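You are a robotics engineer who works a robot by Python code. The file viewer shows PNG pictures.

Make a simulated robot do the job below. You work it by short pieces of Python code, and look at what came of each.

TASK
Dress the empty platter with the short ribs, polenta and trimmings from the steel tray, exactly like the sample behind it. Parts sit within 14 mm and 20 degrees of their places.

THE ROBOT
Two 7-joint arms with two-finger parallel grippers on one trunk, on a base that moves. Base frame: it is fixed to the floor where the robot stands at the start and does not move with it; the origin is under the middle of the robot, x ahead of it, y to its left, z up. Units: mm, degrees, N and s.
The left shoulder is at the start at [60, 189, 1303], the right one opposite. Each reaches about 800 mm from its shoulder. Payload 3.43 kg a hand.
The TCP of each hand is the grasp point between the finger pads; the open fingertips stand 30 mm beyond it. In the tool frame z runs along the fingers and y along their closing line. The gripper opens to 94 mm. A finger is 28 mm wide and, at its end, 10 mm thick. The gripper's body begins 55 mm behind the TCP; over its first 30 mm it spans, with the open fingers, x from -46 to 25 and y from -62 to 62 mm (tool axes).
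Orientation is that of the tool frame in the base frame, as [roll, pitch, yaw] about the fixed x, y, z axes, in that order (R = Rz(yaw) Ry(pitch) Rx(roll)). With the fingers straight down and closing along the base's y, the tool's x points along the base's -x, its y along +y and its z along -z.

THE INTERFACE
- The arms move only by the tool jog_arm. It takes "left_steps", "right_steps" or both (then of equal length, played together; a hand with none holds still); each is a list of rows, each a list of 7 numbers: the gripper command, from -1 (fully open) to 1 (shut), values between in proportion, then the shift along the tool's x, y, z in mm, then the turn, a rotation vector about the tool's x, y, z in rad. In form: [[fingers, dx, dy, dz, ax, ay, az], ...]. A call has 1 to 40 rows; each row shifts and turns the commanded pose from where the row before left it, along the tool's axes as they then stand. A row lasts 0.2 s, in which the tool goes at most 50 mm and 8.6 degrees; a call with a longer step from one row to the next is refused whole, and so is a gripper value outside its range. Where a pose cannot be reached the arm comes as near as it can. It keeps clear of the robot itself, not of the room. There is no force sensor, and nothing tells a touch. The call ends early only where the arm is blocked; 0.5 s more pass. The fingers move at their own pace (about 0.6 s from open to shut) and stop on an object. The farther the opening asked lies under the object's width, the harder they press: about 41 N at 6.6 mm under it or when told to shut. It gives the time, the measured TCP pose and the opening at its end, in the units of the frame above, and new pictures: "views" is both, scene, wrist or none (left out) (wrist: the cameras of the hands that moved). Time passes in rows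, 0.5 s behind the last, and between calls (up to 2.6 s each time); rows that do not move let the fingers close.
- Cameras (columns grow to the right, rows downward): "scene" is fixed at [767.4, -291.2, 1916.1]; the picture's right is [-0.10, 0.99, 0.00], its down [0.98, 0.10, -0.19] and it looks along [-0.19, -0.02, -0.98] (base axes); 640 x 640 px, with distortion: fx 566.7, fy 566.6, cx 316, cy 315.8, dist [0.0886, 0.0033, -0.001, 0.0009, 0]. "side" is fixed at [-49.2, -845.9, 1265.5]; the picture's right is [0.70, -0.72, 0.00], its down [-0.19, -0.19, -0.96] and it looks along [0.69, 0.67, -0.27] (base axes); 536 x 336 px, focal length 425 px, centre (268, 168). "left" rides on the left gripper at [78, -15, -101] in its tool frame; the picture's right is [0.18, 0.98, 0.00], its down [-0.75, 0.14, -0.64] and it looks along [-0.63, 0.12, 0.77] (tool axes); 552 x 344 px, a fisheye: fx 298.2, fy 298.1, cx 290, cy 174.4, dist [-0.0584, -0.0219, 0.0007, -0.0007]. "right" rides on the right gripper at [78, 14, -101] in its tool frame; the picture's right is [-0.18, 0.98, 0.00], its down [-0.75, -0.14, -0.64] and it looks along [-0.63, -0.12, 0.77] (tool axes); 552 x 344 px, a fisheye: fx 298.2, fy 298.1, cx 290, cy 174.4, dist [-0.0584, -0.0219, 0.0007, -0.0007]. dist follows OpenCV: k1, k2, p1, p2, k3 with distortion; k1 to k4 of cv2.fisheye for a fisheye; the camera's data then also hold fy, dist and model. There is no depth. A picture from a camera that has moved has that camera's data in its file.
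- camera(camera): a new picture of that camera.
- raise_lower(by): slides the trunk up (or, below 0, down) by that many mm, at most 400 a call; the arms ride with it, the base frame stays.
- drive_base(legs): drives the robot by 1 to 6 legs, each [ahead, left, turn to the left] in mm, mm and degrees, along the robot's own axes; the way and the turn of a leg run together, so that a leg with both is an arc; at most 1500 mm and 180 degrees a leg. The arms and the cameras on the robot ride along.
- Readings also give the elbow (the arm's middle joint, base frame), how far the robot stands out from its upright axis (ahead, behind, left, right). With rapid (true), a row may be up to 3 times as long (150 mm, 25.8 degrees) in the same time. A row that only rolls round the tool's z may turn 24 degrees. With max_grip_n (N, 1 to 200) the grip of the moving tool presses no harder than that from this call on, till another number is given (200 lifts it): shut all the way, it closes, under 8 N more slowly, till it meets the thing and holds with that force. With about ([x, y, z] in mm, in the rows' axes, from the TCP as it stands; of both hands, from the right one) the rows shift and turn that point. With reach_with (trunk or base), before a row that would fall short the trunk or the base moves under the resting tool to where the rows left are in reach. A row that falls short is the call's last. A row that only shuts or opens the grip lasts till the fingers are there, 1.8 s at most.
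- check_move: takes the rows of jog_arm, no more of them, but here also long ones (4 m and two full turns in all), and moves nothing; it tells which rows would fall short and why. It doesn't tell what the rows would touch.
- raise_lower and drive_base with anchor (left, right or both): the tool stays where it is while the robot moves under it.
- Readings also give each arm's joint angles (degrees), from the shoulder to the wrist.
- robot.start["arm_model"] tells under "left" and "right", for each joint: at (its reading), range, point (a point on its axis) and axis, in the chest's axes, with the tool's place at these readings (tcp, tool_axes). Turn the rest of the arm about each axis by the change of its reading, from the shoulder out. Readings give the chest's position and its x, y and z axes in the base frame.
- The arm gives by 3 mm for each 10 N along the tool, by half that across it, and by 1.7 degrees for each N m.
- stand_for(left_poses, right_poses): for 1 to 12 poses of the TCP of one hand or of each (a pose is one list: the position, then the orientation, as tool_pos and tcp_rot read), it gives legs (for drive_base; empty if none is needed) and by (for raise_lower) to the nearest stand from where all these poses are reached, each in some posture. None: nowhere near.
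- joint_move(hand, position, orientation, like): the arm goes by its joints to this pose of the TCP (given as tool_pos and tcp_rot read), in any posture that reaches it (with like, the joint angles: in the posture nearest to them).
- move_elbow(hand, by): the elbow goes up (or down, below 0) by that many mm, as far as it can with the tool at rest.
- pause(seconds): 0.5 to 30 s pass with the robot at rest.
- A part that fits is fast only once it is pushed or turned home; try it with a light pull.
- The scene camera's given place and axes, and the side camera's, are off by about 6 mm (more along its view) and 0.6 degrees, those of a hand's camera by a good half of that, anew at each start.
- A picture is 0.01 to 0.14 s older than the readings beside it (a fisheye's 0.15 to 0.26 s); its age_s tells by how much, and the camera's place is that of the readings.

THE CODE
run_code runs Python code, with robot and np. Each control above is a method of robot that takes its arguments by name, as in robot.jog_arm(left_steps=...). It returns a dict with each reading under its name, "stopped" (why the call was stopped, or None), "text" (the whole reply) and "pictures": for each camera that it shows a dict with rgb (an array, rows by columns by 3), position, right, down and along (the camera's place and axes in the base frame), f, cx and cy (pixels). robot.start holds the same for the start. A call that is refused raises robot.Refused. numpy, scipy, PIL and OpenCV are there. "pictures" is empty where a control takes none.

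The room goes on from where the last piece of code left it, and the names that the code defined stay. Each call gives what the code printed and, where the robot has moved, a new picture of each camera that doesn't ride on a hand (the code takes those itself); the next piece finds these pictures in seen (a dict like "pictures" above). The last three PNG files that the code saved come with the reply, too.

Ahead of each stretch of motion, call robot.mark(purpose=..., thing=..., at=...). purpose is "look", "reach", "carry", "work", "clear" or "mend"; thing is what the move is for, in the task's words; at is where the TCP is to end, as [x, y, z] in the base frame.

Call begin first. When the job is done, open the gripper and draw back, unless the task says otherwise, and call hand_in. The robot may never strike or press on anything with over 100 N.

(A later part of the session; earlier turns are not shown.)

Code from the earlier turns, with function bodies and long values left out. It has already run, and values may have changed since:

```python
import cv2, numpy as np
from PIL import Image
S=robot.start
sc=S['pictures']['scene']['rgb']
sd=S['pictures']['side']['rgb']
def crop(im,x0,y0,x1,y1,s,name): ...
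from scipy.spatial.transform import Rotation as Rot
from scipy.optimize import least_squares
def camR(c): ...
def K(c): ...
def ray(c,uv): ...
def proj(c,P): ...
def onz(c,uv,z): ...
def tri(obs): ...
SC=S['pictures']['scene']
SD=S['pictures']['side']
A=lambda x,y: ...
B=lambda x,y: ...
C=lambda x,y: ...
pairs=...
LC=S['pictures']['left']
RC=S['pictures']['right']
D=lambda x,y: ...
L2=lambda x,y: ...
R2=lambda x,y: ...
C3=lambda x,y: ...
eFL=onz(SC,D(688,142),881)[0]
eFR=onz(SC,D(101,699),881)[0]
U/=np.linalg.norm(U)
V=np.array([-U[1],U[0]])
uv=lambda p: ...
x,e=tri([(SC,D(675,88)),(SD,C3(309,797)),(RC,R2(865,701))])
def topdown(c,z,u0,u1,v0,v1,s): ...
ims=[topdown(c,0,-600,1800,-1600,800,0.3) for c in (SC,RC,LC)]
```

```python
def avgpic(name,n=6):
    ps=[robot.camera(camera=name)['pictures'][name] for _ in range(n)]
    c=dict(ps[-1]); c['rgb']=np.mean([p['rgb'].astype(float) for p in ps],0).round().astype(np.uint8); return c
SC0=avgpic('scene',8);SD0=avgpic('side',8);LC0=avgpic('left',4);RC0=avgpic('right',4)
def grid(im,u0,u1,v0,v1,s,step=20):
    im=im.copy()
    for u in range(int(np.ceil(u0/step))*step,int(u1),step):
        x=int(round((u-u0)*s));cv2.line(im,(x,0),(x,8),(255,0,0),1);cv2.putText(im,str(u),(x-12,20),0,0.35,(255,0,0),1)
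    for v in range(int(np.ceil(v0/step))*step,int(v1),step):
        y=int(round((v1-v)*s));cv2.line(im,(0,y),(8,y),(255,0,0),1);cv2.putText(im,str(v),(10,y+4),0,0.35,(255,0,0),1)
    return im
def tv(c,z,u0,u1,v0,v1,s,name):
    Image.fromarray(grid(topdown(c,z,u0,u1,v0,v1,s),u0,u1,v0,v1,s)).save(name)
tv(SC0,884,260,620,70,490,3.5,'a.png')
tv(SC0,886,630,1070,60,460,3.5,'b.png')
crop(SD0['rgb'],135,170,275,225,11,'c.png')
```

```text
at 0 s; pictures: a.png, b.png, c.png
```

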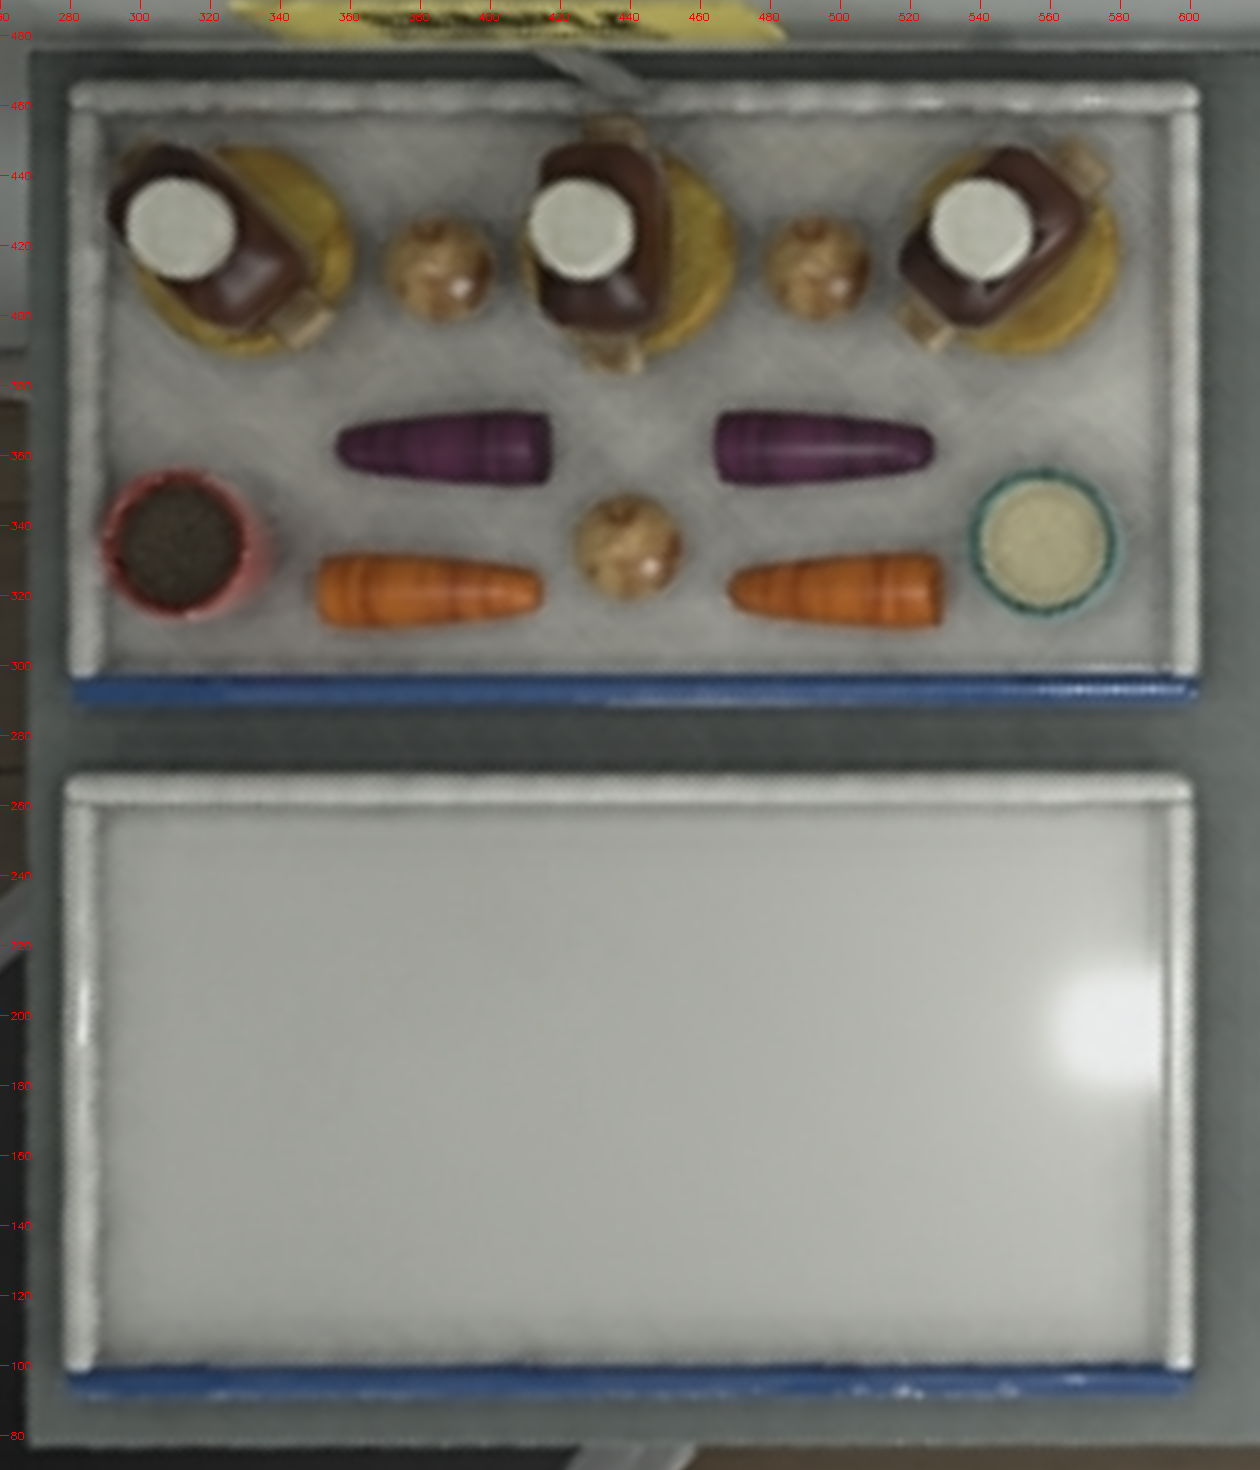

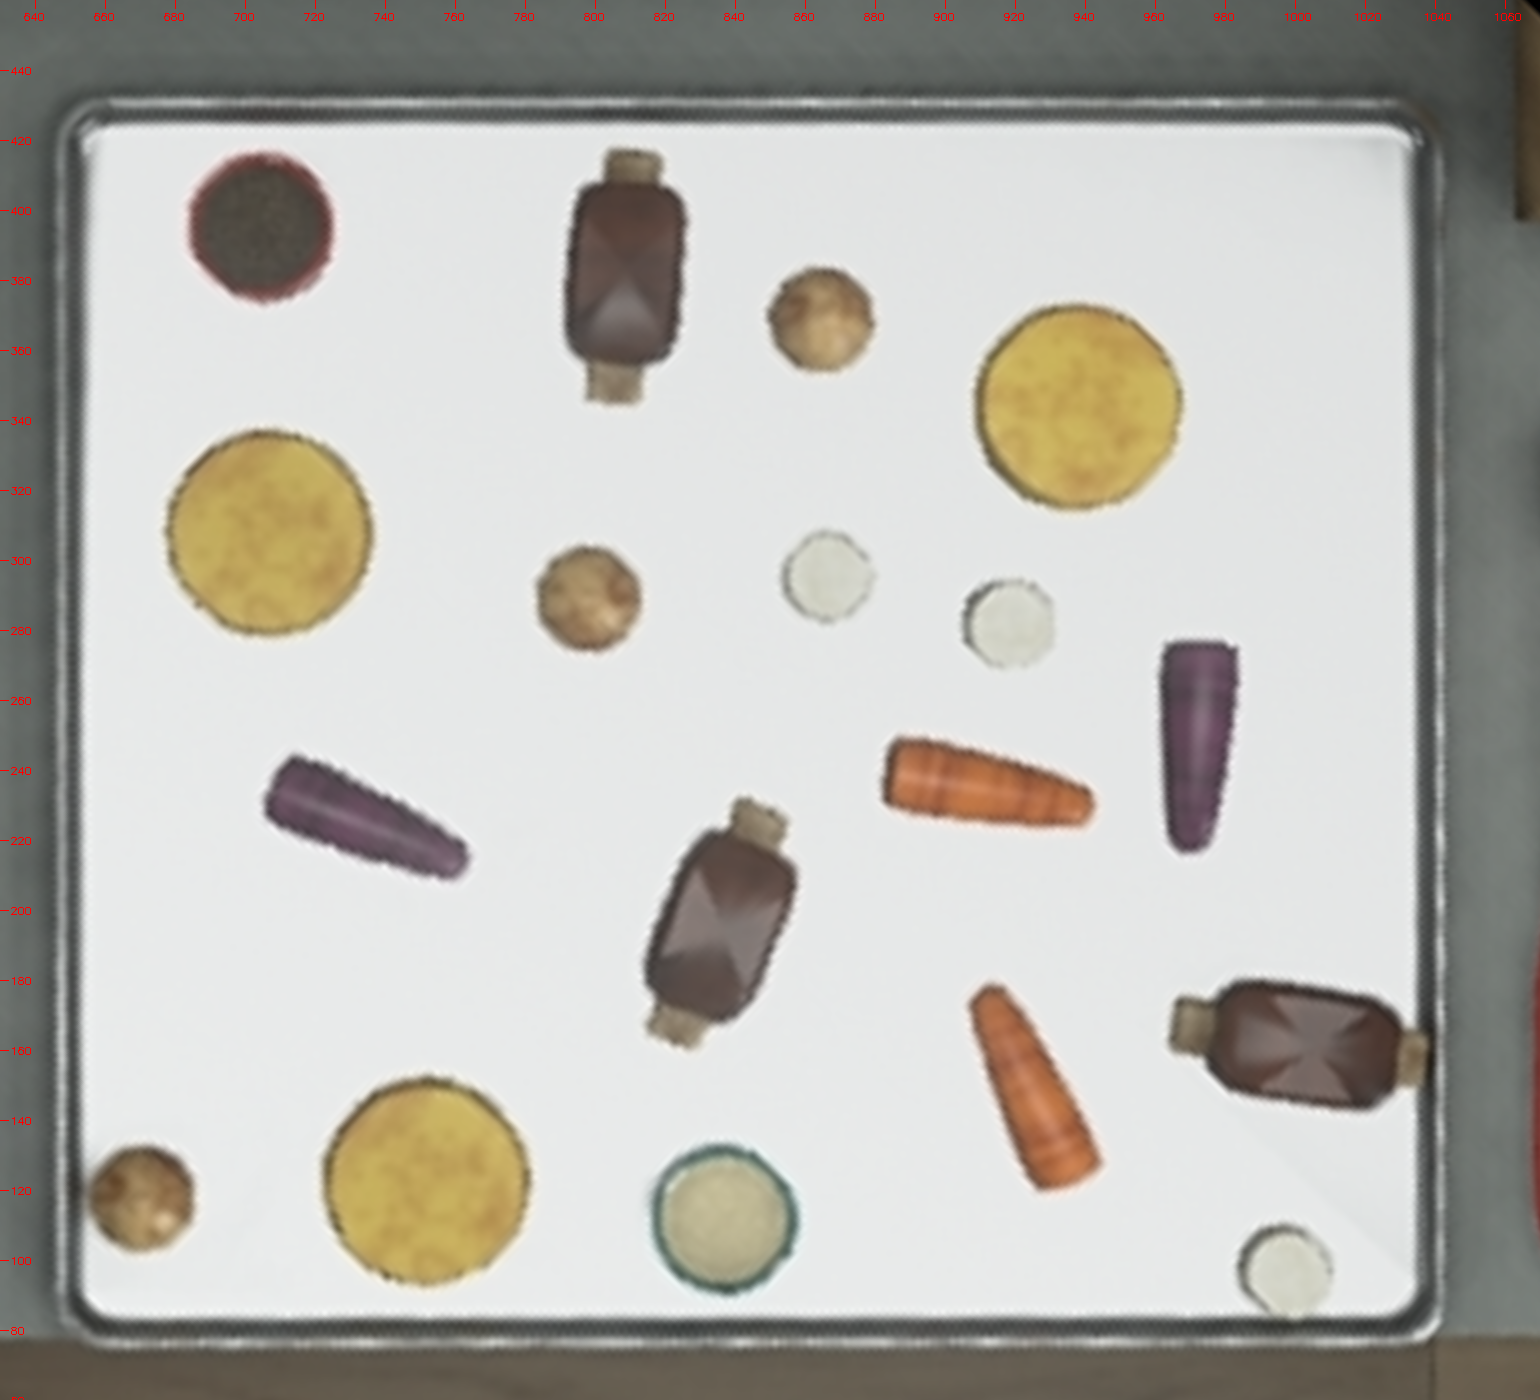

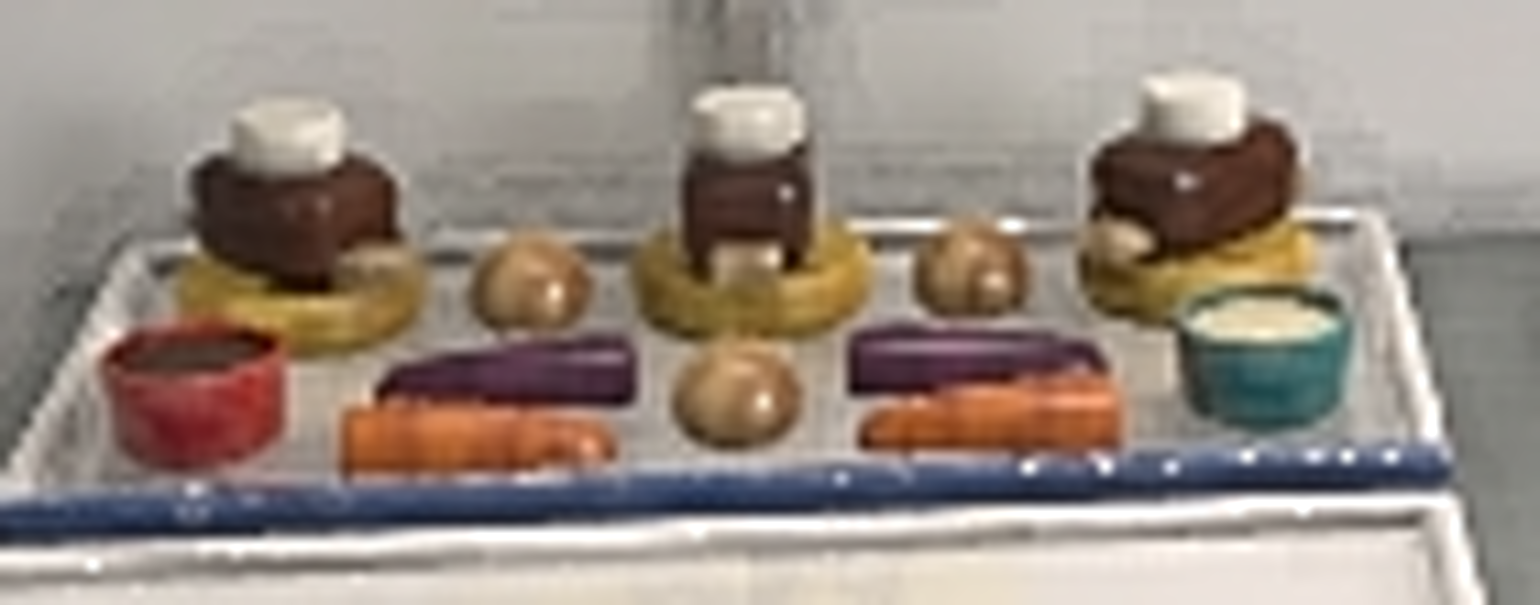

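```python
AM=S['arm_model']['left']
def fk(q):
    R=np.eye(3);t=np.zeros(3)
    for i in range(7):
        a=np.array(AM['axis'][i]);a=a/np.linalg.norm(a);p=np.array(AM['point'][i])
        Ri=Rot.from_rotvec(a*np.radians(q[i]-AM['at'][i])).as_matrix()
        t=t+R@(p-Ri@p);R=R@Ri
    return R@np.array(AM['tcp'])+t, R@np.array(AM['tool_axes']).T
lo,hi=np.array(AM['range']).T
def xy(u,v): return np.array([u*U[0]+v*V[0],u*U[1]+v*V[1]])
def P3(u,v,z): return np.r_[xy(u,v),z]
TH=np.degrees(np.arctan2(U[1],U[0]))
def Rpsi(psi): # psi: heading (table frame) of -tool x
    return Rot.from_euler('z',psi+TH,degrees=True).as_matrix()@np.diag([-1.,1,-1])
def ik(p,R,cu,cv_,head,zc):
    Rc=Rot.from_euler('z',head,degrees=True).as_matrix();pc=Rc.T@(p-P3(cu,cv_,zc));Rr=Rc.T@R
    def f(q):
        a,b=fk(q);return np.r_[a-pc,200*Rot.from_matrix(b.T@Rr).as_rotvec(),0.01*(q-(lo+hi)/2)]
    q0=np.array(AM['at']);d=np.degrees(np.arctan2(pc[1]-190,pc[0]-59));q0[0]=d
    q0[6]=np.clip((np.degrees(np.arctan2(-Rr[1,0],-Rr[0,0]))-d+180)%360-180,-170,170)
    r=least_squares(f,q0,bounds=(lo,hi));return r.x.round(),np.linalg.norm(r.fun[:6]).round(1)
pts=[(332,220,90),(319,136,180),(1002,160,175),(997,97,90),(938,344,90),(971,247,86),(808,381,86),(705,395,90),(670,118,180),(752,123,90),(837,112,90),(561,136,180)]
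for cv_ in(-150,):
  for u,v,ps in pts:
    print(u,v,ik(P3(u,v,905),Rpsi(ps),860,cv_,50,1303),ik(P3(u,v,1010),Rpsi(ps),860,cv_,50,1303)[1])
def leg_to(p0,h0,p1,h1):
    th=np.radians(h1-h0);d=np.array(p1)-np.array(p0);a=np.radians(h0)+th/2
    k=1 if abs(th)<1e-6 else (th/2)/np.sin(th/2)
    return [float(k*(d[0]*np.cos(a)+d[1]*np.sin(a))),float(k*(-d[0]*np.sin(a)+d[1]*np.cos(a))),float(h1-h0)]
def sim(legs,p,h):
    out=[];p=np.array(p,float)
    for a,l,t in legs:
        for i in range(100):
            hh=np.radians(h+t/200);p=p+np.array([a*np.cos(hh)-l*np.sin(hh),a*np.sin(hh)+l*np.cos(hh)])/100;h+=t/100;out.append((p.copy(),h))
    return out
p1=np.array([-60,-333.]);G=xy(860,-152)
l2=leg_to(p1,0,G,50);print(l2)
legs=[[-60,-330,0],l2]
mn=1e9;vm=0
for p,h in sim(legs,[0,-3],0)[20:]:
    Rz=Rot.from_euler('z',h,degrees=True).as_matrix()[:2,:2]
    for c in [(285,90),(330,90)]:
        q=Rz.T@(xy(*c)-p);mn=min(mn,np.hypot(max(abs(q[0])-264,0),max(abs(q[1])-215,0)))
    for c in [(-264,-215),(-264,215),(60,-280),(266,-380)]: vm=min(vm,(p+Rz@np.array(c))@V)
print(mn,vm,p,h)
```

```text
332 220 (array([ 47.,  68.,  19.,  67.,  -0.,  26., -47.]), np.float64(0.0)) 0.0
319 136 (array([57., 62., 24., 76., -0., 18., 33.]), np.float64(0.0)) 0.0
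1002 160 (array([-53.,  62.,  24.,  77.,   0.,  18., 138.]), np.float64(0.0)) 0.0
997 97 (array([-60.,  57.,  28.,  85.,   0.,  10.,  60.]), np.float64(0.0)) 0.0
938 344 (array([-32.,  79.,  10.,  52.,  -0.,  39.,  32.]), np.float64(0.0)) 0.0
971 247 (array([-42.,  67.,  20.,  68.,  -0.,  25.,  38.]), np.float64(0.0)) 0.0
808 381 (array([-16.,  75.,  14.,  58.,  -0.,  34.,  12.]), np.float64(0.0)) 0.0
705 395 (array([-4., 74., 14., 59., -0., 33.,  4.]), np.float64(0.0)) 0.0
670 118 (array([  0.,  48.,  43., 111.,   0., -21.,  90.]), np.float64(0.0)) 0.0
752 123 (array([-21.,  48.,  41., 109.,   0., -17.,  21.]), np.float64(0.0)) 0.0
837 112 (array([-39.,  49.,  38., 104.,   0., -11.,  39.]), np.float64(0.0)) 0.0
561 136 (array([ 26.,  48.,  39., 106.,   0., -13.,  64.]), np.float64(0.0)) 0.0
[434.4739131358833, -585.6215160719294, 50.0]
24.77558273267141 -656.7294995913209 [ 561.10837559 -669.22718901] 50.0
at 0 s; pictures: none, as the robot has not moved
```

```python
def show(r,keys=('t','left_tool_pos','left_tcp_rot','left_finger_gap','left_joint angles','robot x, y, heading','chest position','stopped')):
    for k in keys:
        if k in r: print(k,r[k])
    print('uv',uv(r['left_tool_pos']))
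robot.mark(purpose='reach',thing='polenta on the steel tray',at=[float(x) for x in P3(852,197,1097)])
half=[l2[0]/2,l2[1]/2,25.0]
r=robot.drive_base(legs=[[-60,-330,0],half]);show(r);print(sim([[-60,-330,0],half],[0,-3],0)[-1])
LC1=avgpic('left',3);r1=r
Image.fromarray(LC1['rgb']).resize((1104,688),Image.BICUBIC).save('a.png')
```

```text
t 4.6
left_tool_pos [527.4, -401.9, 1096.9]
left_tcp_rot [179.8, -0.2, -154.2]
left_finger_gap 93.9
left_joint angles [-32.0, 23.7, 21.2, 111.3, -0.1, 24.0, 32.1]
robot x, y, heading [215.8, -561.4, 25.8]
chest position [217.2, -562.7, 1302.0]
stopped None
uv [ 662.3   31.1 1096.9]
(array([ 213.28365081, -569.96123647]), 25.0)
at 5 s; pictures: scene, side, a.png
```

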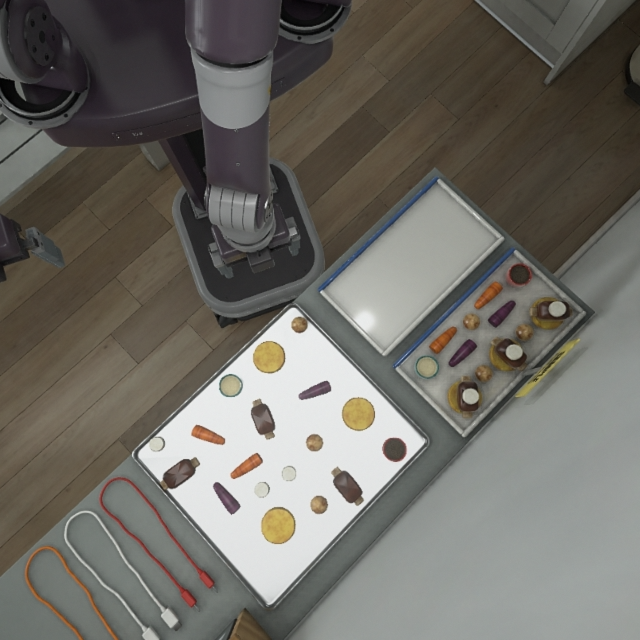

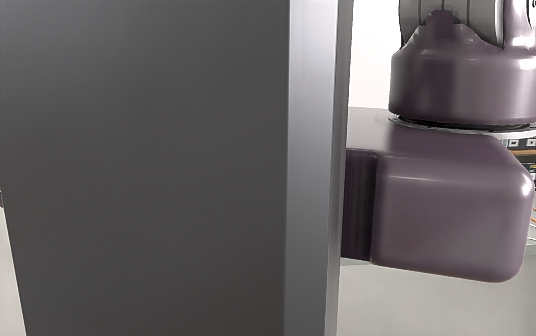

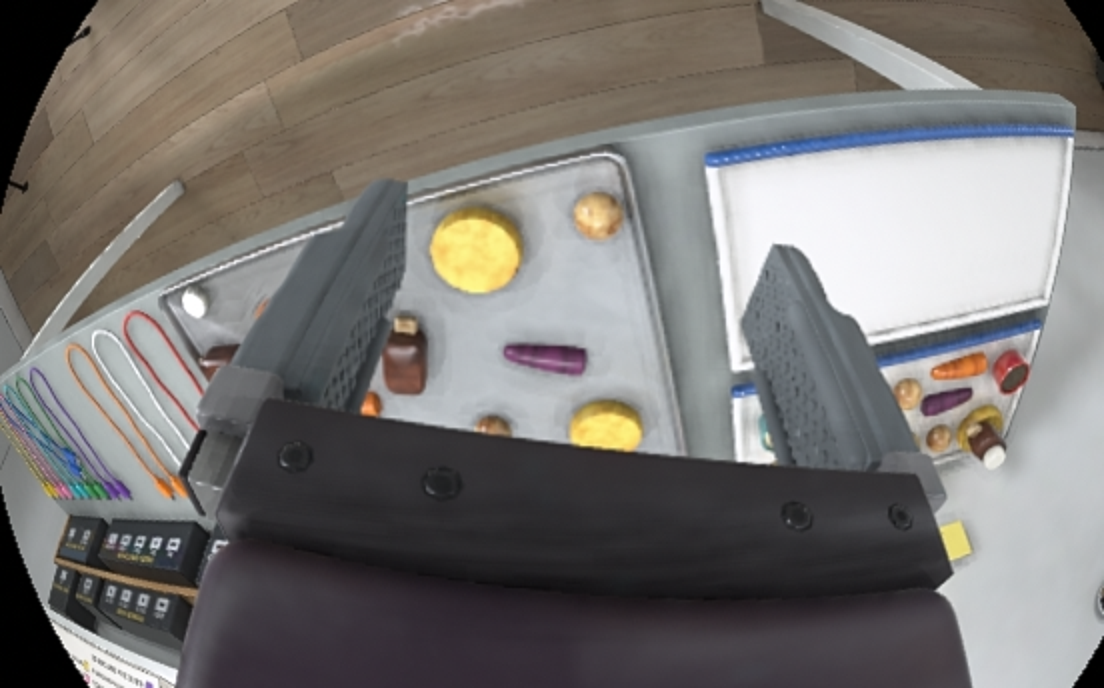

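```python
x,y,h=r['robot x, y, heading']
lg=leg_to([x,y],h,xy(860,-155),50);print(lg)
r=robot.drive_base(legs=[lg]);show(r);print(uv(r['chest position']),uv(r['right_tool_pos']))
LC2=avgpic('left',4);RC2=avgpic('right',3);r2=r
Image.fromarray(np.vstack([LC2['rgb'],RC2['rgb']])).resize((1104,1376),Image.BICUBIC).save('a.png')
```

```text
[204.82557119605713, -300.05478945912887, 24.2]
t 7.5
left_tool_pos [784.4, -405.2, 1097.7]
left_tcp_rot [179.9, -0.1, -130.3]
left_finger_gap 93.9
left_joint angles [-32.0, 23.7, 21.2, 111.3, -0.1, 24.0, 32.1]
robot x, y, heading [563.2, -676.0, 49.5]
chest position [564.9, -675.7, 1303.6]
stopped None
uv [ 861.3  193.8 1097.7]
[ 867.1 -154.5 1303.6] [1185.7  108.5 1139. ]
at 7 s; pictures: scene, side, a.png
```

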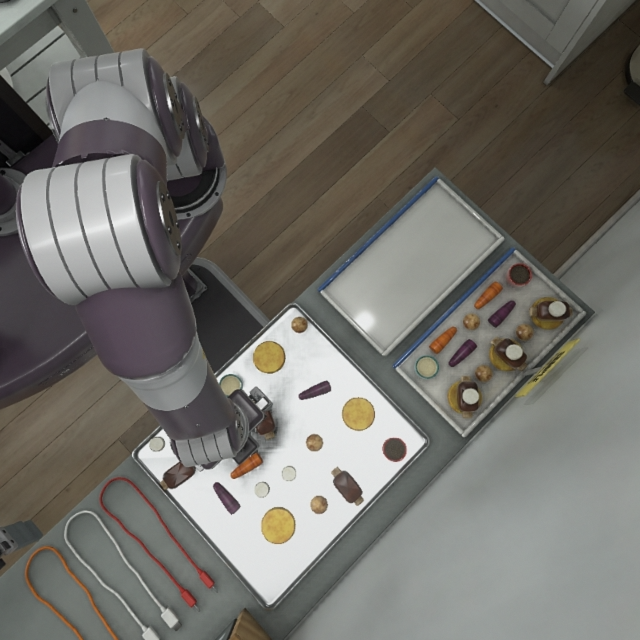

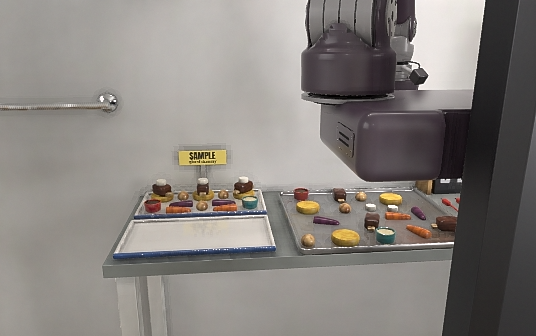

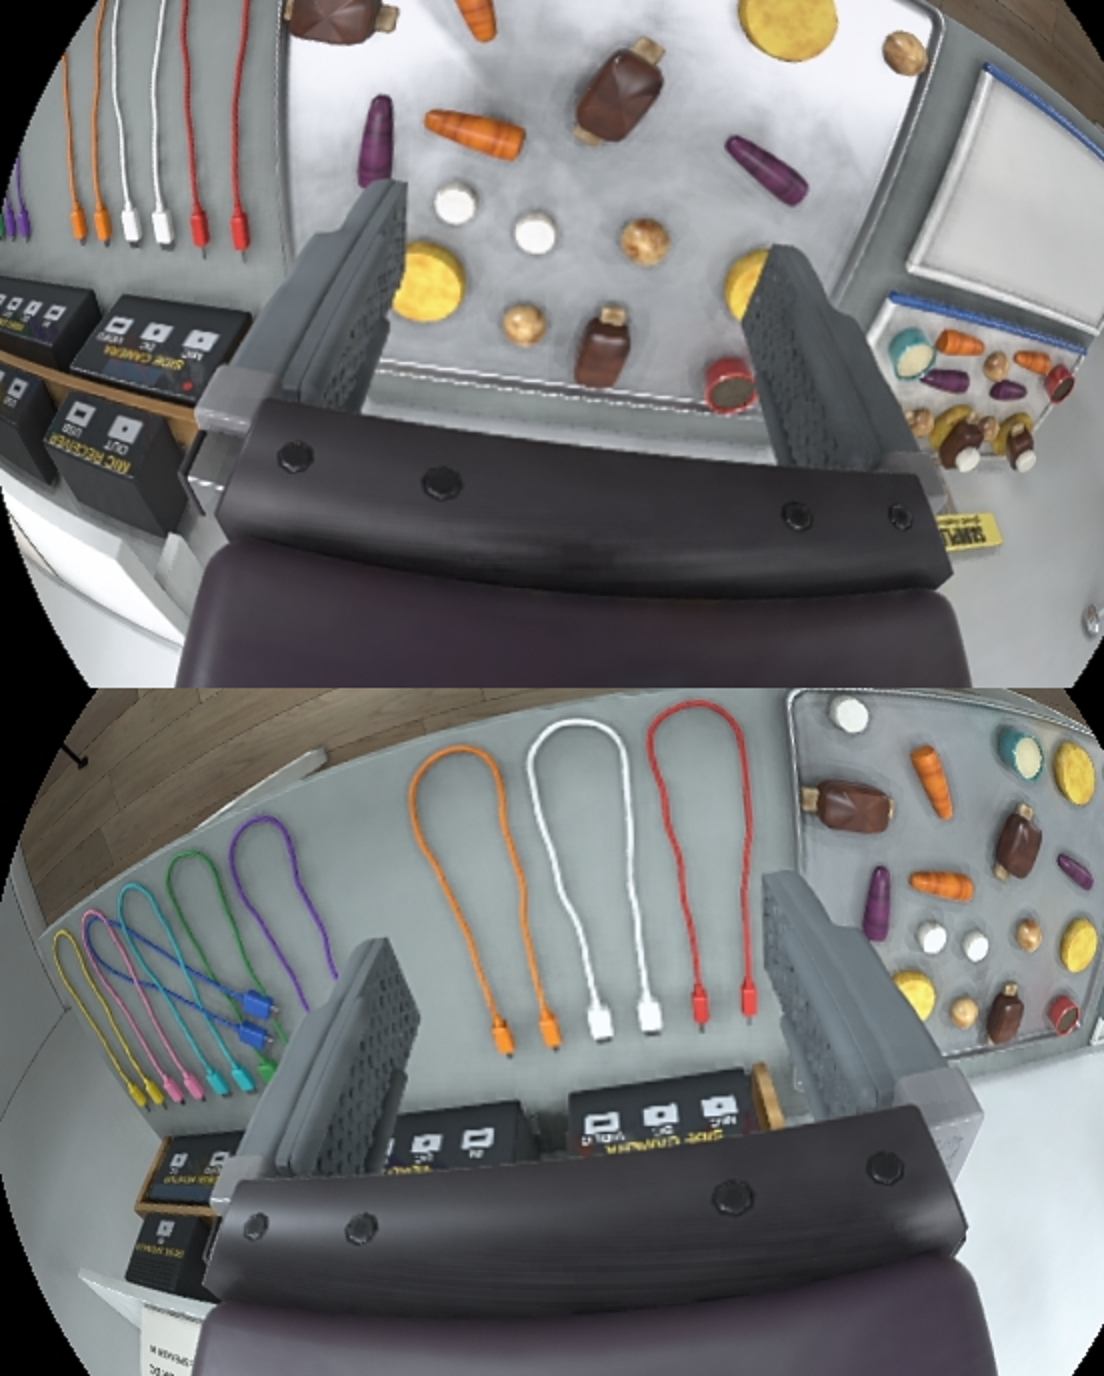

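```python
OBJ={'on1':(670,118,885,15),'on2':(798,289,885,15),'on3':(864.5,369,885,15),
'p1':(752,123,882,30),'p2':(707,308,882,30),'p3':(938,344,882,30),
'w1':(997,97,881,14),'w2':(866,295,881,14),'w3':(918,282,881,14),
'teal':(837,112,886,22),'red':(705,395,886,22),
's_on1':(440,334,888,15),'s_on2':(386.5,413,888,15),'s_on3':(494.5,413,888,15)}
def vview(c,P,half=45,s=2.5):
    p=np.array(c['position']);d=P-p;L=np.linalg.norm(d);d=d/L
    up=np.r_[V,0.3];ex=np.cross(d,up);ex/=np.linalg.norm(ex);ey=np.cross(d,ex)
    n=int(2*half*s);g=(np.arange(n)-(n-1)/2)/s;a,b=np.meshgrid(g,g)
    Q=P+a.ravel()[:,None]*ex+b.ravel()[:,None]*ey
    m=proj(c,Q).astype(np.float32).reshape(n,n,2)
    im=cv2.remap(c['rgb'],m[...,0],m[...,1],cv2.INTER_CUBIC)
    back=lambda x,y:proj(c,P+(x-(n-1)/2)/s*ex+(y-(n-1)/2)/s*ey)[0]
    return im,back
VIEWS={'SC0':SC0,'SD0':SD0,'LC0':LC0,'LC1':LC1,'LC2':LC2,'RC0':RC0,'RC2':RC2}
rows=[]
for vn,c in VIEWS.items():
    row=[]
    for k,(u,v,z,rad) in OBJ.items():
        im,_=vview(c,P3(u,v,z),40,1.5);im=im.copy();cv2.drawMarker(im,(60,60),(255,0,0),0,8,1);cv2.putText(im,vn+' '+k,(2,10),0,0.35,(255,0,255),1);row.append(im)
    rows.append(np.hstack(row))
Image.fromarray(np.vstack(rows)).save('a.png')
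```

```text
at 7 s; pictures: a.png
```

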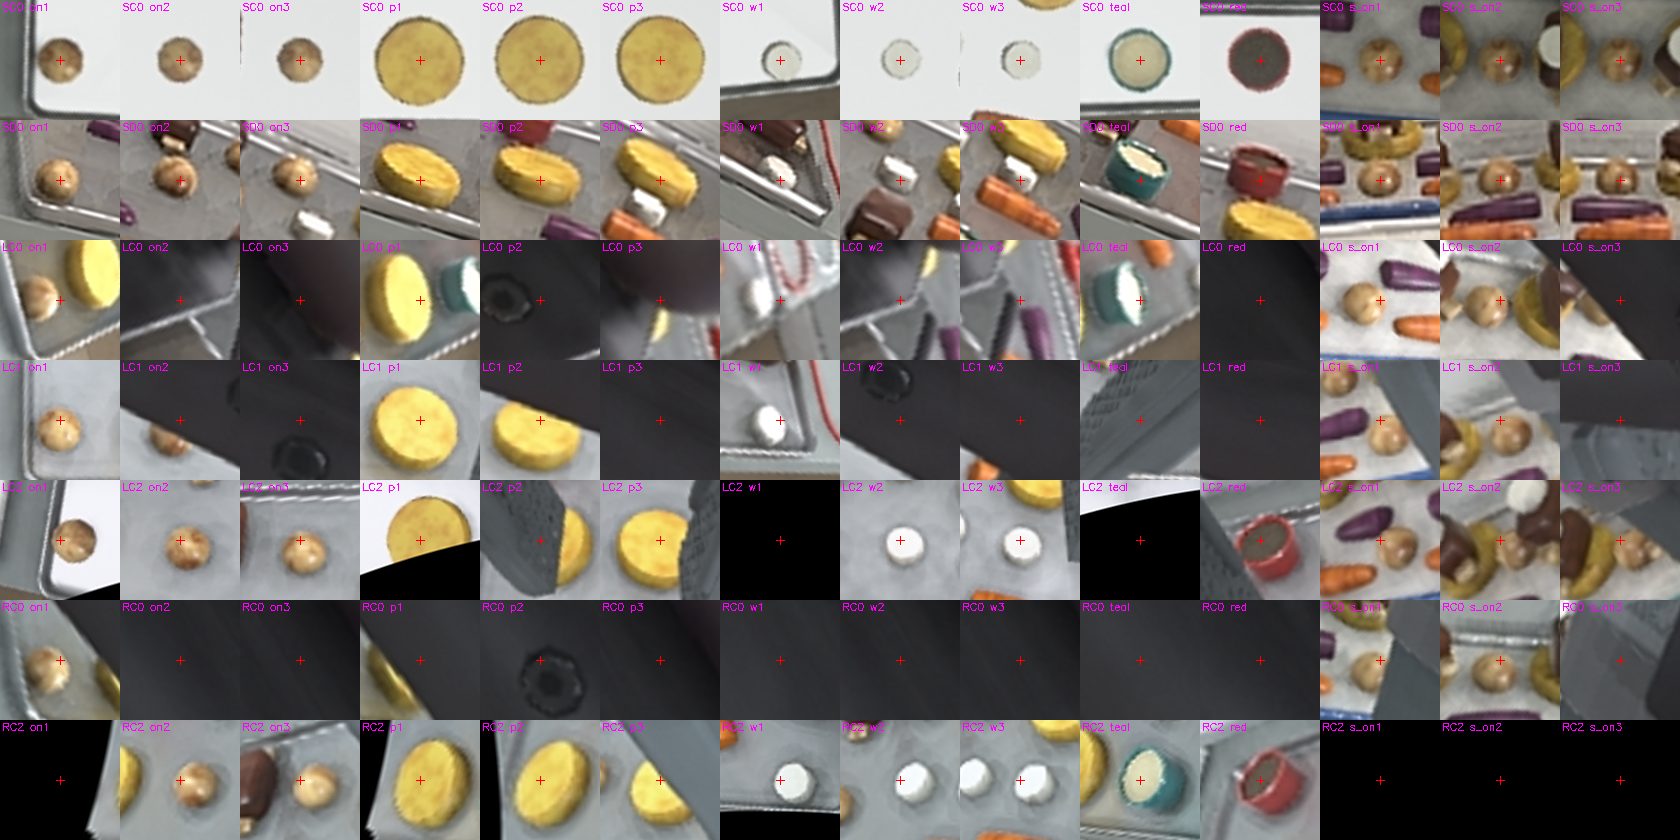

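View /workdir/runs/start0/a.png

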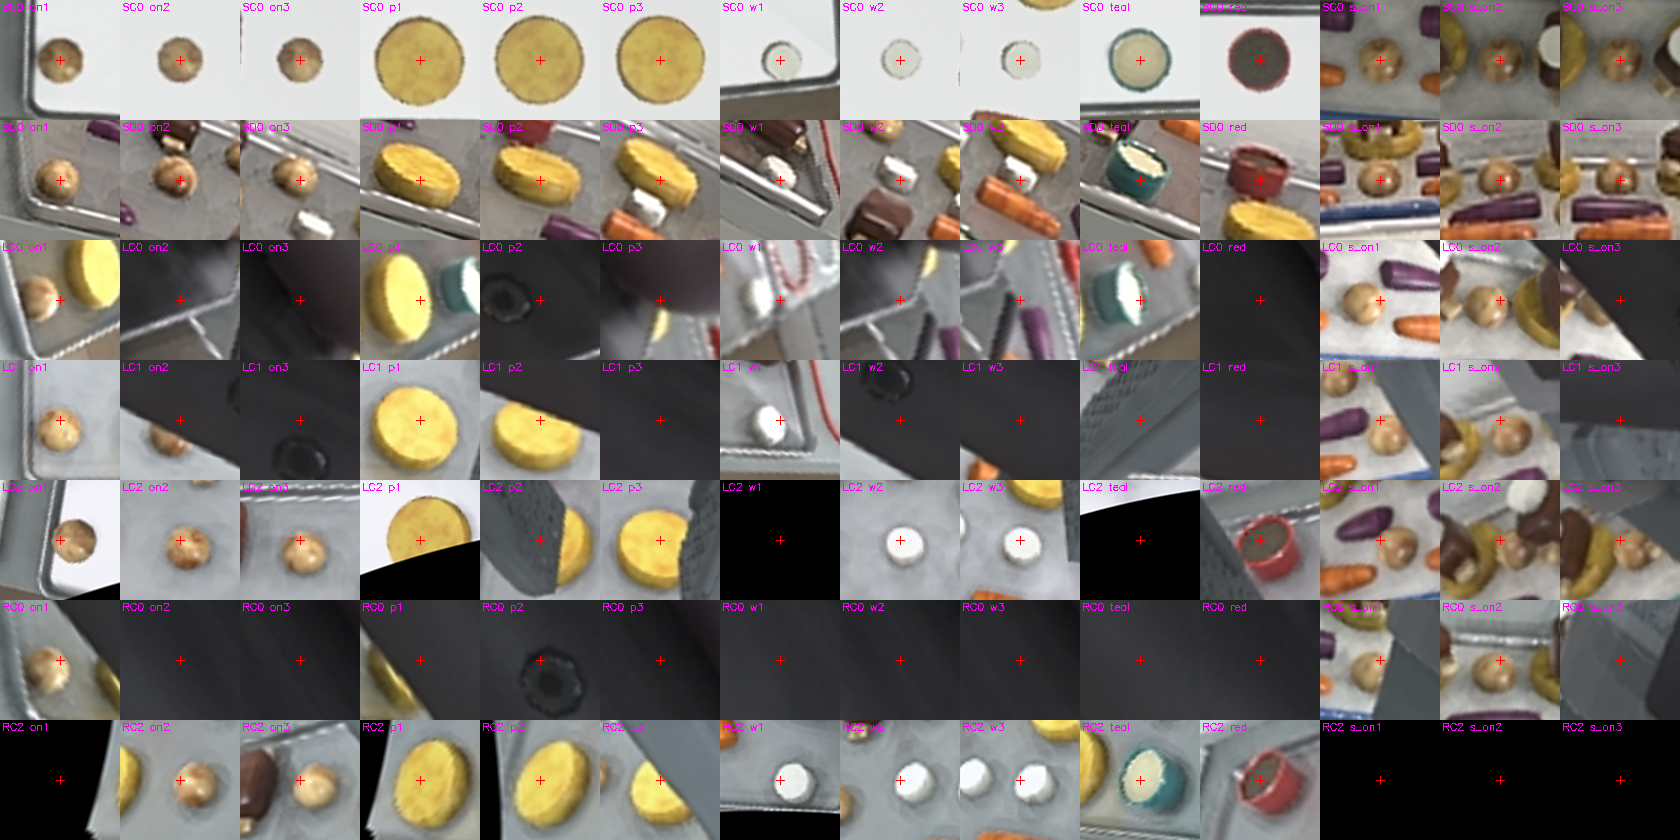

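```python
from scipy.spatial import ConvexHull
from scipy.ndimage import map_coordinates, gaussian_filter
from scipy.optimize import minimize
man={'SC0':{'on1':(60.5,60),'on2':(180,60),'on3':(300,60),'p1':(419.5,60.5),'p2':(539.5,60.5),'p3':(660,60),'w1':(781,61),'w2':(900.5,60),'w3':(1021,60),'teal':(1140,60),'red':(1259,60),'s_on1':(1380,60),'s_on2':(1500,60),'s_on3':(1620,60)},
'SD0':{'on1':(57,180),'on2':(175,177),'on3':(295.5,176),'p1':(417,176),'p2':(536,175),'p3':(657,174),'w2':(898,174),'w3':(1018,173),'teal':(1138,175),'red':(1258,173),'s_on1':(1380,179),'s_on2':(1499,178),'s_on3':(1618,178)},
'LC0':{'on1':(38,298),'p1':(398,297),'s_on1':(1363,302),'s_on2':(1487,306)},
'LC1':{'on1':(59,430),'p1':(414,428),'w1':(770,425),'s_on1':(1387,435),'s_on2':(1511,437)},
'LC2':{'on1':(74,541),'on2':(187,548),'on3':(303,553),'w2':(904,547),'w3':(1022,547),'red':(1270,549),'s_on1':(1396,548)},
'RC0':{'on1':(48,669)},
'RC2':{'on2':(195,784),'on3':(316,786),'p1':(431,783),'p2':(551,785),'w1':(794,782),'w2':(914,782),'w3':(1033,783),'teal':(1152,781),'red':(1271,783)}}
tt=np.linspace(0,2*np.pi,48,endpoint=False)
def ring(r,z): return np.c_[r*np.cos(tt),r*np.sin(tt),np.full(48,z)]
def shape(k):
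    if 'on' in k: return np.vstack([ring(14.7*np.cos(a),14.7*np.sin(a)) for a in np.linspace(-1.5,1.5,21)])
    if k[0]=='p': return np.vstack([ring(28,-7),ring(29.3,-5),ring(29.3,5),ring(28,7)])
    if k[0]=='w': return np.vstack([ring(12.2,-5.5),ring(13.2,-4),ring(13.2,4),ring(12.2,5.5)])
    return np.vstack([ring(18,-12),ring(21,12)])
def contour(c,P,pts,n=60):
    q=proj(c,P+pts);h=q[ConvexHull(q).vertices];h=np.vstack([h,h[:1]])
    s=np.r_[0,np.cumsum(np.linalg.norm(np.diff(h,axis=0),axis=1))];t=np.linspace(0,s[-1],n,endpoint=False)
    p=np.c_[np.interp(t,s,h[:,0]),np.interp(t,s,h[:,1])];d=np.roll(p,-1,0)-np.roll(p,1,0);d/=np.linalg.norm(d,axis=1)[:,None]
    return p,np.c_[d[:,1],-d[:,0]]
def refine(c,P,pts,uv0,rng=1.5):
    L=np.linalg.norm(P-c['position']);P=np.array(c['position'])+ray(c,uv0)[0]*L
    p,nm=contour(c,P,pts);c0=proj(c,P)[0]
    lab=cv2.cvtColor(c['rgb'].astype(np.float32)/255,cv2.COLOR_RGB2Lab);lab[...,0]*=0.6
    def sm(q): return np.stack([map_coordinates(lab[...,i],[q[:,1],q[:,0]],order=1,mode='nearest') for i in range(3)],1)
    def f(x):
        q=c0+(p-c0)*(1+x[2])+x[:2];g=np.linalg.norm(sm(q+0.9*nm)-sm(q-0.9*nm),axis=1);return -np.mean(np.sqrt(g+1))
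    best=min(((f(np.array([a,b,s])),a,b,s) for a in np.linspace(-rng,rng,7) for b in np.linspace(-rng,rng,7) for s in(-.04,0,.04)))
    x=minimize(f,best[1:],method='Nelder-Mead',options={'initial_simplex':np.array(best[1:])+np.vstack([np.zeros(3),np.diag([.3,.3,.02])]),'xatol':.01}).x
    return c0+x[:2],x
OBS=[]
for i,(vn,d) in enumerate(man.items()):
    for k,(x,y) in d.items():
        j=list(OBJ).index(k);P=P3(*OBJ[k][:3]);_,back=vview(VIEWS[vn],P,40,1.5);u0=back(x-120*j,y-120*i)
        u1,xx=refine(VIEWS[vn],P,shape(k),u0,1.0)
        if np.hypot(*xx[:2])>1.2: u1=u0
        OBS.append((vn,k,u1,0.4));print(vn,k,xx.round(2),end='; ')
def adj(c,x,y=None):
    R=camR(c);c2=dict(c);p=np.array(c['position'],float)+R.T@x[:3];R2_=Rot.from_rotvec(np.radians(x[3:6])).as_matrix()@R
    if y is not None: p=p+y[:3];R2_=R2_@Rot.from_rotvec(np.radians(y[3:6])).as_matrix()
    c2['position']=p;c2['right'],c2['down'],c2['along']=R2_;return c2
CAMS=['SC','SD','LC','RC']
def BA(OBS,VIEWS,init,verbose=True):
    keys=sorted({o[1] for o in OBS});hv=[v for v in VIEWS if v[:2] in('LC','RC') and any(o[0]==v for o in OBS)]
    n0=24+6*len(hv)
    sig=np.r_[[4,4,8,.45,.45,.45]*2,[2.2,2.2,4,.27,.27,.27]*2,[.6,.6,.6,.1,.1,.1]*len(hv)]
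    def cams(x): return {v:adj(VIEWS[v],x[6*CAMS.index(v[:2]):][:6],x[24+6*hv.index(v):][:6] if v in hv else None) for v in VIEWS}
    byv={v:[o for o in OBS if o[0]==v] for v in VIEWS}
    def f(x):
        cs=cams(x);P=x[n0:].reshape(-1,3);res=[x[:n0]/sig]
        for v,ol in byv.items():
            if ol: res.append(((proj(cs[v],P[[keys.index(o[1]) for o in ol]])-np.array([o[2] for o in ol]))/np.array([o[3] for o in ol])[:,None]).ravel())
        for g in (['on1','on2','on3'],['p1','p2','p3'],['w1','w2','w3'],['teal','red'],['s_on1','s_on2','s_on3']):
            z=np.array([P[keys.index(k),2] for k in g if k in keys]);res.append((z-z.mean())/0.4)
        return np.concatenate(res)
    x0=np.r_[np.zeros(n0),np.concatenate([init[k] for k in keys])]
    s=least_squares(f,x0,loss='soft_l1',f_scale=2);x=s.x;cov=np.linalg.inv(s.jac.T@s.jac);sd=np.sqrt(np.diag(cov))
    Pn={k:x[n0+3*i:][:3] for i,k in enumerate(keys)};cs=cams(x)
    if verbose:
        print('\ncost',s.cost,len(s.fun))
        for i,k in enumerate(CAMS):print(k,x[6*i:6*i+6].round(2),sd[6*i:6*i+6].round(2))
        for i,k in enumerate(keys):print(k,uv(Pn[k]),sd[n0+3*i:][:3].round(1))
        print('big',[(o[0],o[1],(proj(cs[o[0]],Pn[o[1]])[0]-o[2]).round(1)) for o in OBS if np.abs(proj(cs[o[0]],Pn[o[1]])[0]-o[2]).max()>2.2*o[3]])
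    return x[:24].reshape(4,6),Pn,cs
INIT={k:P3(*v[:3]) for k,v in OBJ.items()}
CX,PN,CS=BA(OBS,VIEWS,INIT)
```

```text
SC0 on1 [ 0.02 -0.08  0.01]; SC0 on2 [0.28 0.   0.01]; SC0 on3 [ 0.16 -0.09  0.01]; SC0 p1 [ 0.17 -0.27 -0.  ]; SC0 p2 [0.35 0.09 0.  ]; SC0 p3 [ 0.24  0.1  -0.01]; SC0 w1 [-0.05  0.14  0.01]; SC0 w2 [0.28 0.28 0.  ]; SC0 w3 [0.28 0.04 0.  ]; SC0 teal [ 1.42  0.12 -0.  ]; SC0 red [-0.66 -0.08 -0.02]; SC0 s_on1 [-0.21  0.06 -0.01]; SC0 s_on2 [ 0.08 -0.06 -0.03]; SC0 s_on3 [ 0.22 -0.12 -0.02]; SD0 on1 [-0.04  0.83  0.02]; SD0 on2 [-0.26 -0.11 -0.06]; SD0 on3 [-0.27  0.12 -0.05]; SD0 p1 [-0.28 -0.24  0.  ]; SD0 p2 [0.   0.02 0.  ]; SD0 p3 [-0.35 -0.3  -0.  ]; SD0 w2 [-0.61  0.52  0.08]; SD0 w3 [-0.02  0.57  0.01]; SD0 teal [-1.19 -0.25 -0.06]; SD0 red [-0.29  0.6  -0.05]; SD0 s_on1 [-0.31 -0.09 -0.05]; SD0 s_on2 [-0.16  0.25 -0.05]; SD0 s_on3 [-0.27  0.16 -0.06]; LC0 on1 [-0.09  0.18 -0.08]; LC0 p1 [-0.78  0.37 -0.03]; LC0 s_on1 [-0.62 -0.21 -0.02]; LC0 s_on2 [ 0.47 -0.4  -0.03]; LC1 on1 [ 0.32  0.16 -0.04]; LC1 p1 [-0.12  0.53 -0.03]; LC1 w1 [ 0.02  0.94 -0.23]; LC1 s_on1 [ 0.22 -0.16 -0.08]; LC1 s_on2 [ 0.07  0.57 -0.07]; LC2 on1 [ 0.06  0.24 -0.01]; LC2 on2 [-0.06 -0.12 -0.03]; LC2 on3 [-0.13  0.17 -0.06]; LC2 w2 [-0.43  1.23 -0.12]; LC2 w3 [ 0.54 -0.09 -0.04]; LC2 red [ 0.09  0.23 -0.05]; LC2 s_on1 [-0.27  0.26 -0.06]; RC0 on1 [ 0.21 -0.99  0.01]; RC2 on2 [ 0.05 -0.21 -0.06]; RC2 on3 [ 0.57  0.   -0.1 ]; RC2 p1 [ 0.23 -0.16 -0.02]; RC2 p2 [ 0.09  0.52 -0.01]; RC2 w1 [ 0.19 -0.37 -0.08]; RC2 w2 [ 0.4   0.16 -0.1 ]; RC2 w3 [-0.07  0.01 -0.09]; RC2 teal [-1.65 -0.66 -0.07]; RC2 red [-0.06 -0.35 -0.06]; 
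cost 14.509742838760783 174
SC [1.08 0.94 2.55 0.19 0.03 0.1 ] [3.4  3.59 3.25 0.21 0.18 0.13]
SD [-0.8   2.02 -8.66  0.47 -0.17 -0.11] [2.9  2.98 3.76 0.15 0.14 0.16]
LC [-1.43  1.29 -2.04  0.1  -0.02 -0.12] [1.53 1.77 2.31 0.2  0.13 0.13]
RC [ 0.42 -0.4   1.44  0.16  0.03  0.05] [1.77 1.8  2.69 0.19 0.17 0.16]
on1 [671.5 119.4 869.9] [1.6 1.5 2.3]
on2 [800.4 292.8 870.1] [1.4 1.5 2.3]
on3 [867.5 373.4 870. ] [1.4 1.6 2.3]
p1 [753.5 124.2 870.4] [1.6 1.6 2.3]
p2 [708.1 311.3 870.4] [1.5 1.5 2.4]
p3 [941.7 348.5 870.4] [1.6 1.7 2.4]
red [706.7 398.4 874.8] [1.4 1.6 2.4]
s_on1 [439.1 336.8 874.9] [1.6 1.4 2.6]
s_on2 [385.4 416.9 874.8] [1.6 1.4 2.6]
s_on3 [493.7 417.2 874.8] [1.6 1.5 2.6]
teal [840.5 114.2 874.8] [1.6 1.7 2.3]
w1 [1003.1   98.5  868.7] [1.6 1.8 2.4]
w2 [869.6 299.2 868.5] [1.4 1.6 2.4]
w3 [922.3 285.6 868.5] [1.4 1.6 2.4]
big []
at 7 s; pictures: none, as the robot has not moved
```

```python
def tool(r,h='left'): return np.array(r[h+'_tool_pos'],float),Rot.from_euler('xyz',r[h+'_tcp_rot'],degrees=True).as_matrix()
p,R=tool(r2)
print('mount',R.T@(LC2['position']-p),(camR(LC2)@R).round(4))
def overlay(c,items,box,s):
    x0,y0,x1,y1=box;im=cv2.resize(c['rgb'][y0:y1,x0:x1],None,fx=s,fy=s,interpolation=cv2.INTER_CUBIC)
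    for q,col in items:
        q=(np.array(q)-[x0,y0]+.5)*s-.5
        for a in q: cv2.circle(im,(int(round(a[0])),int(round(a[1]))),1,col,-1)
    return im
it=[]
for c,col in((LC2,(255,0,0)),(adj(LC2,CX[2]),(0,255,0))):
    for sy in(-47,47):
        pts=[[x,sy,30] for x in np.linspace(-14,14,15)]+[[x,sy,z] for x in(-14,14) for z in np.linspace(-40,30,15)]+[[14,sy+np.sign(sy)*k,30] for k in range(0,11,2)]
        it.append((proj(c,p+np.array(pts)@R.T),col))
Image.fromarray(np.hstack([overlay(LC2,it,(120,80,230,220),7),overlay(LC2,it,(350,105,460,245),7)])).save('a.png')
it=[(contour(CS['SD0'],PN[k],shape(k))[0],(0,255,0)) for k in PN]
Image.fromarray(overlay(SD0,it,(280,180,440,255),10)).save('b.png')
Image.fromarray(overlay(SD0,[],(280,180,440,255),10)).save('c.png')
```

```text
mount [ 77.34262246 -13.34805234 -99.28861088] [[ 0.1839  0.9829 -0.0025]
 [-0.7547  0.1395 -0.6412]
 [-0.6298  0.1198  0.7674]]
at 7 s; pictures: a.png, b.png, c.png
```

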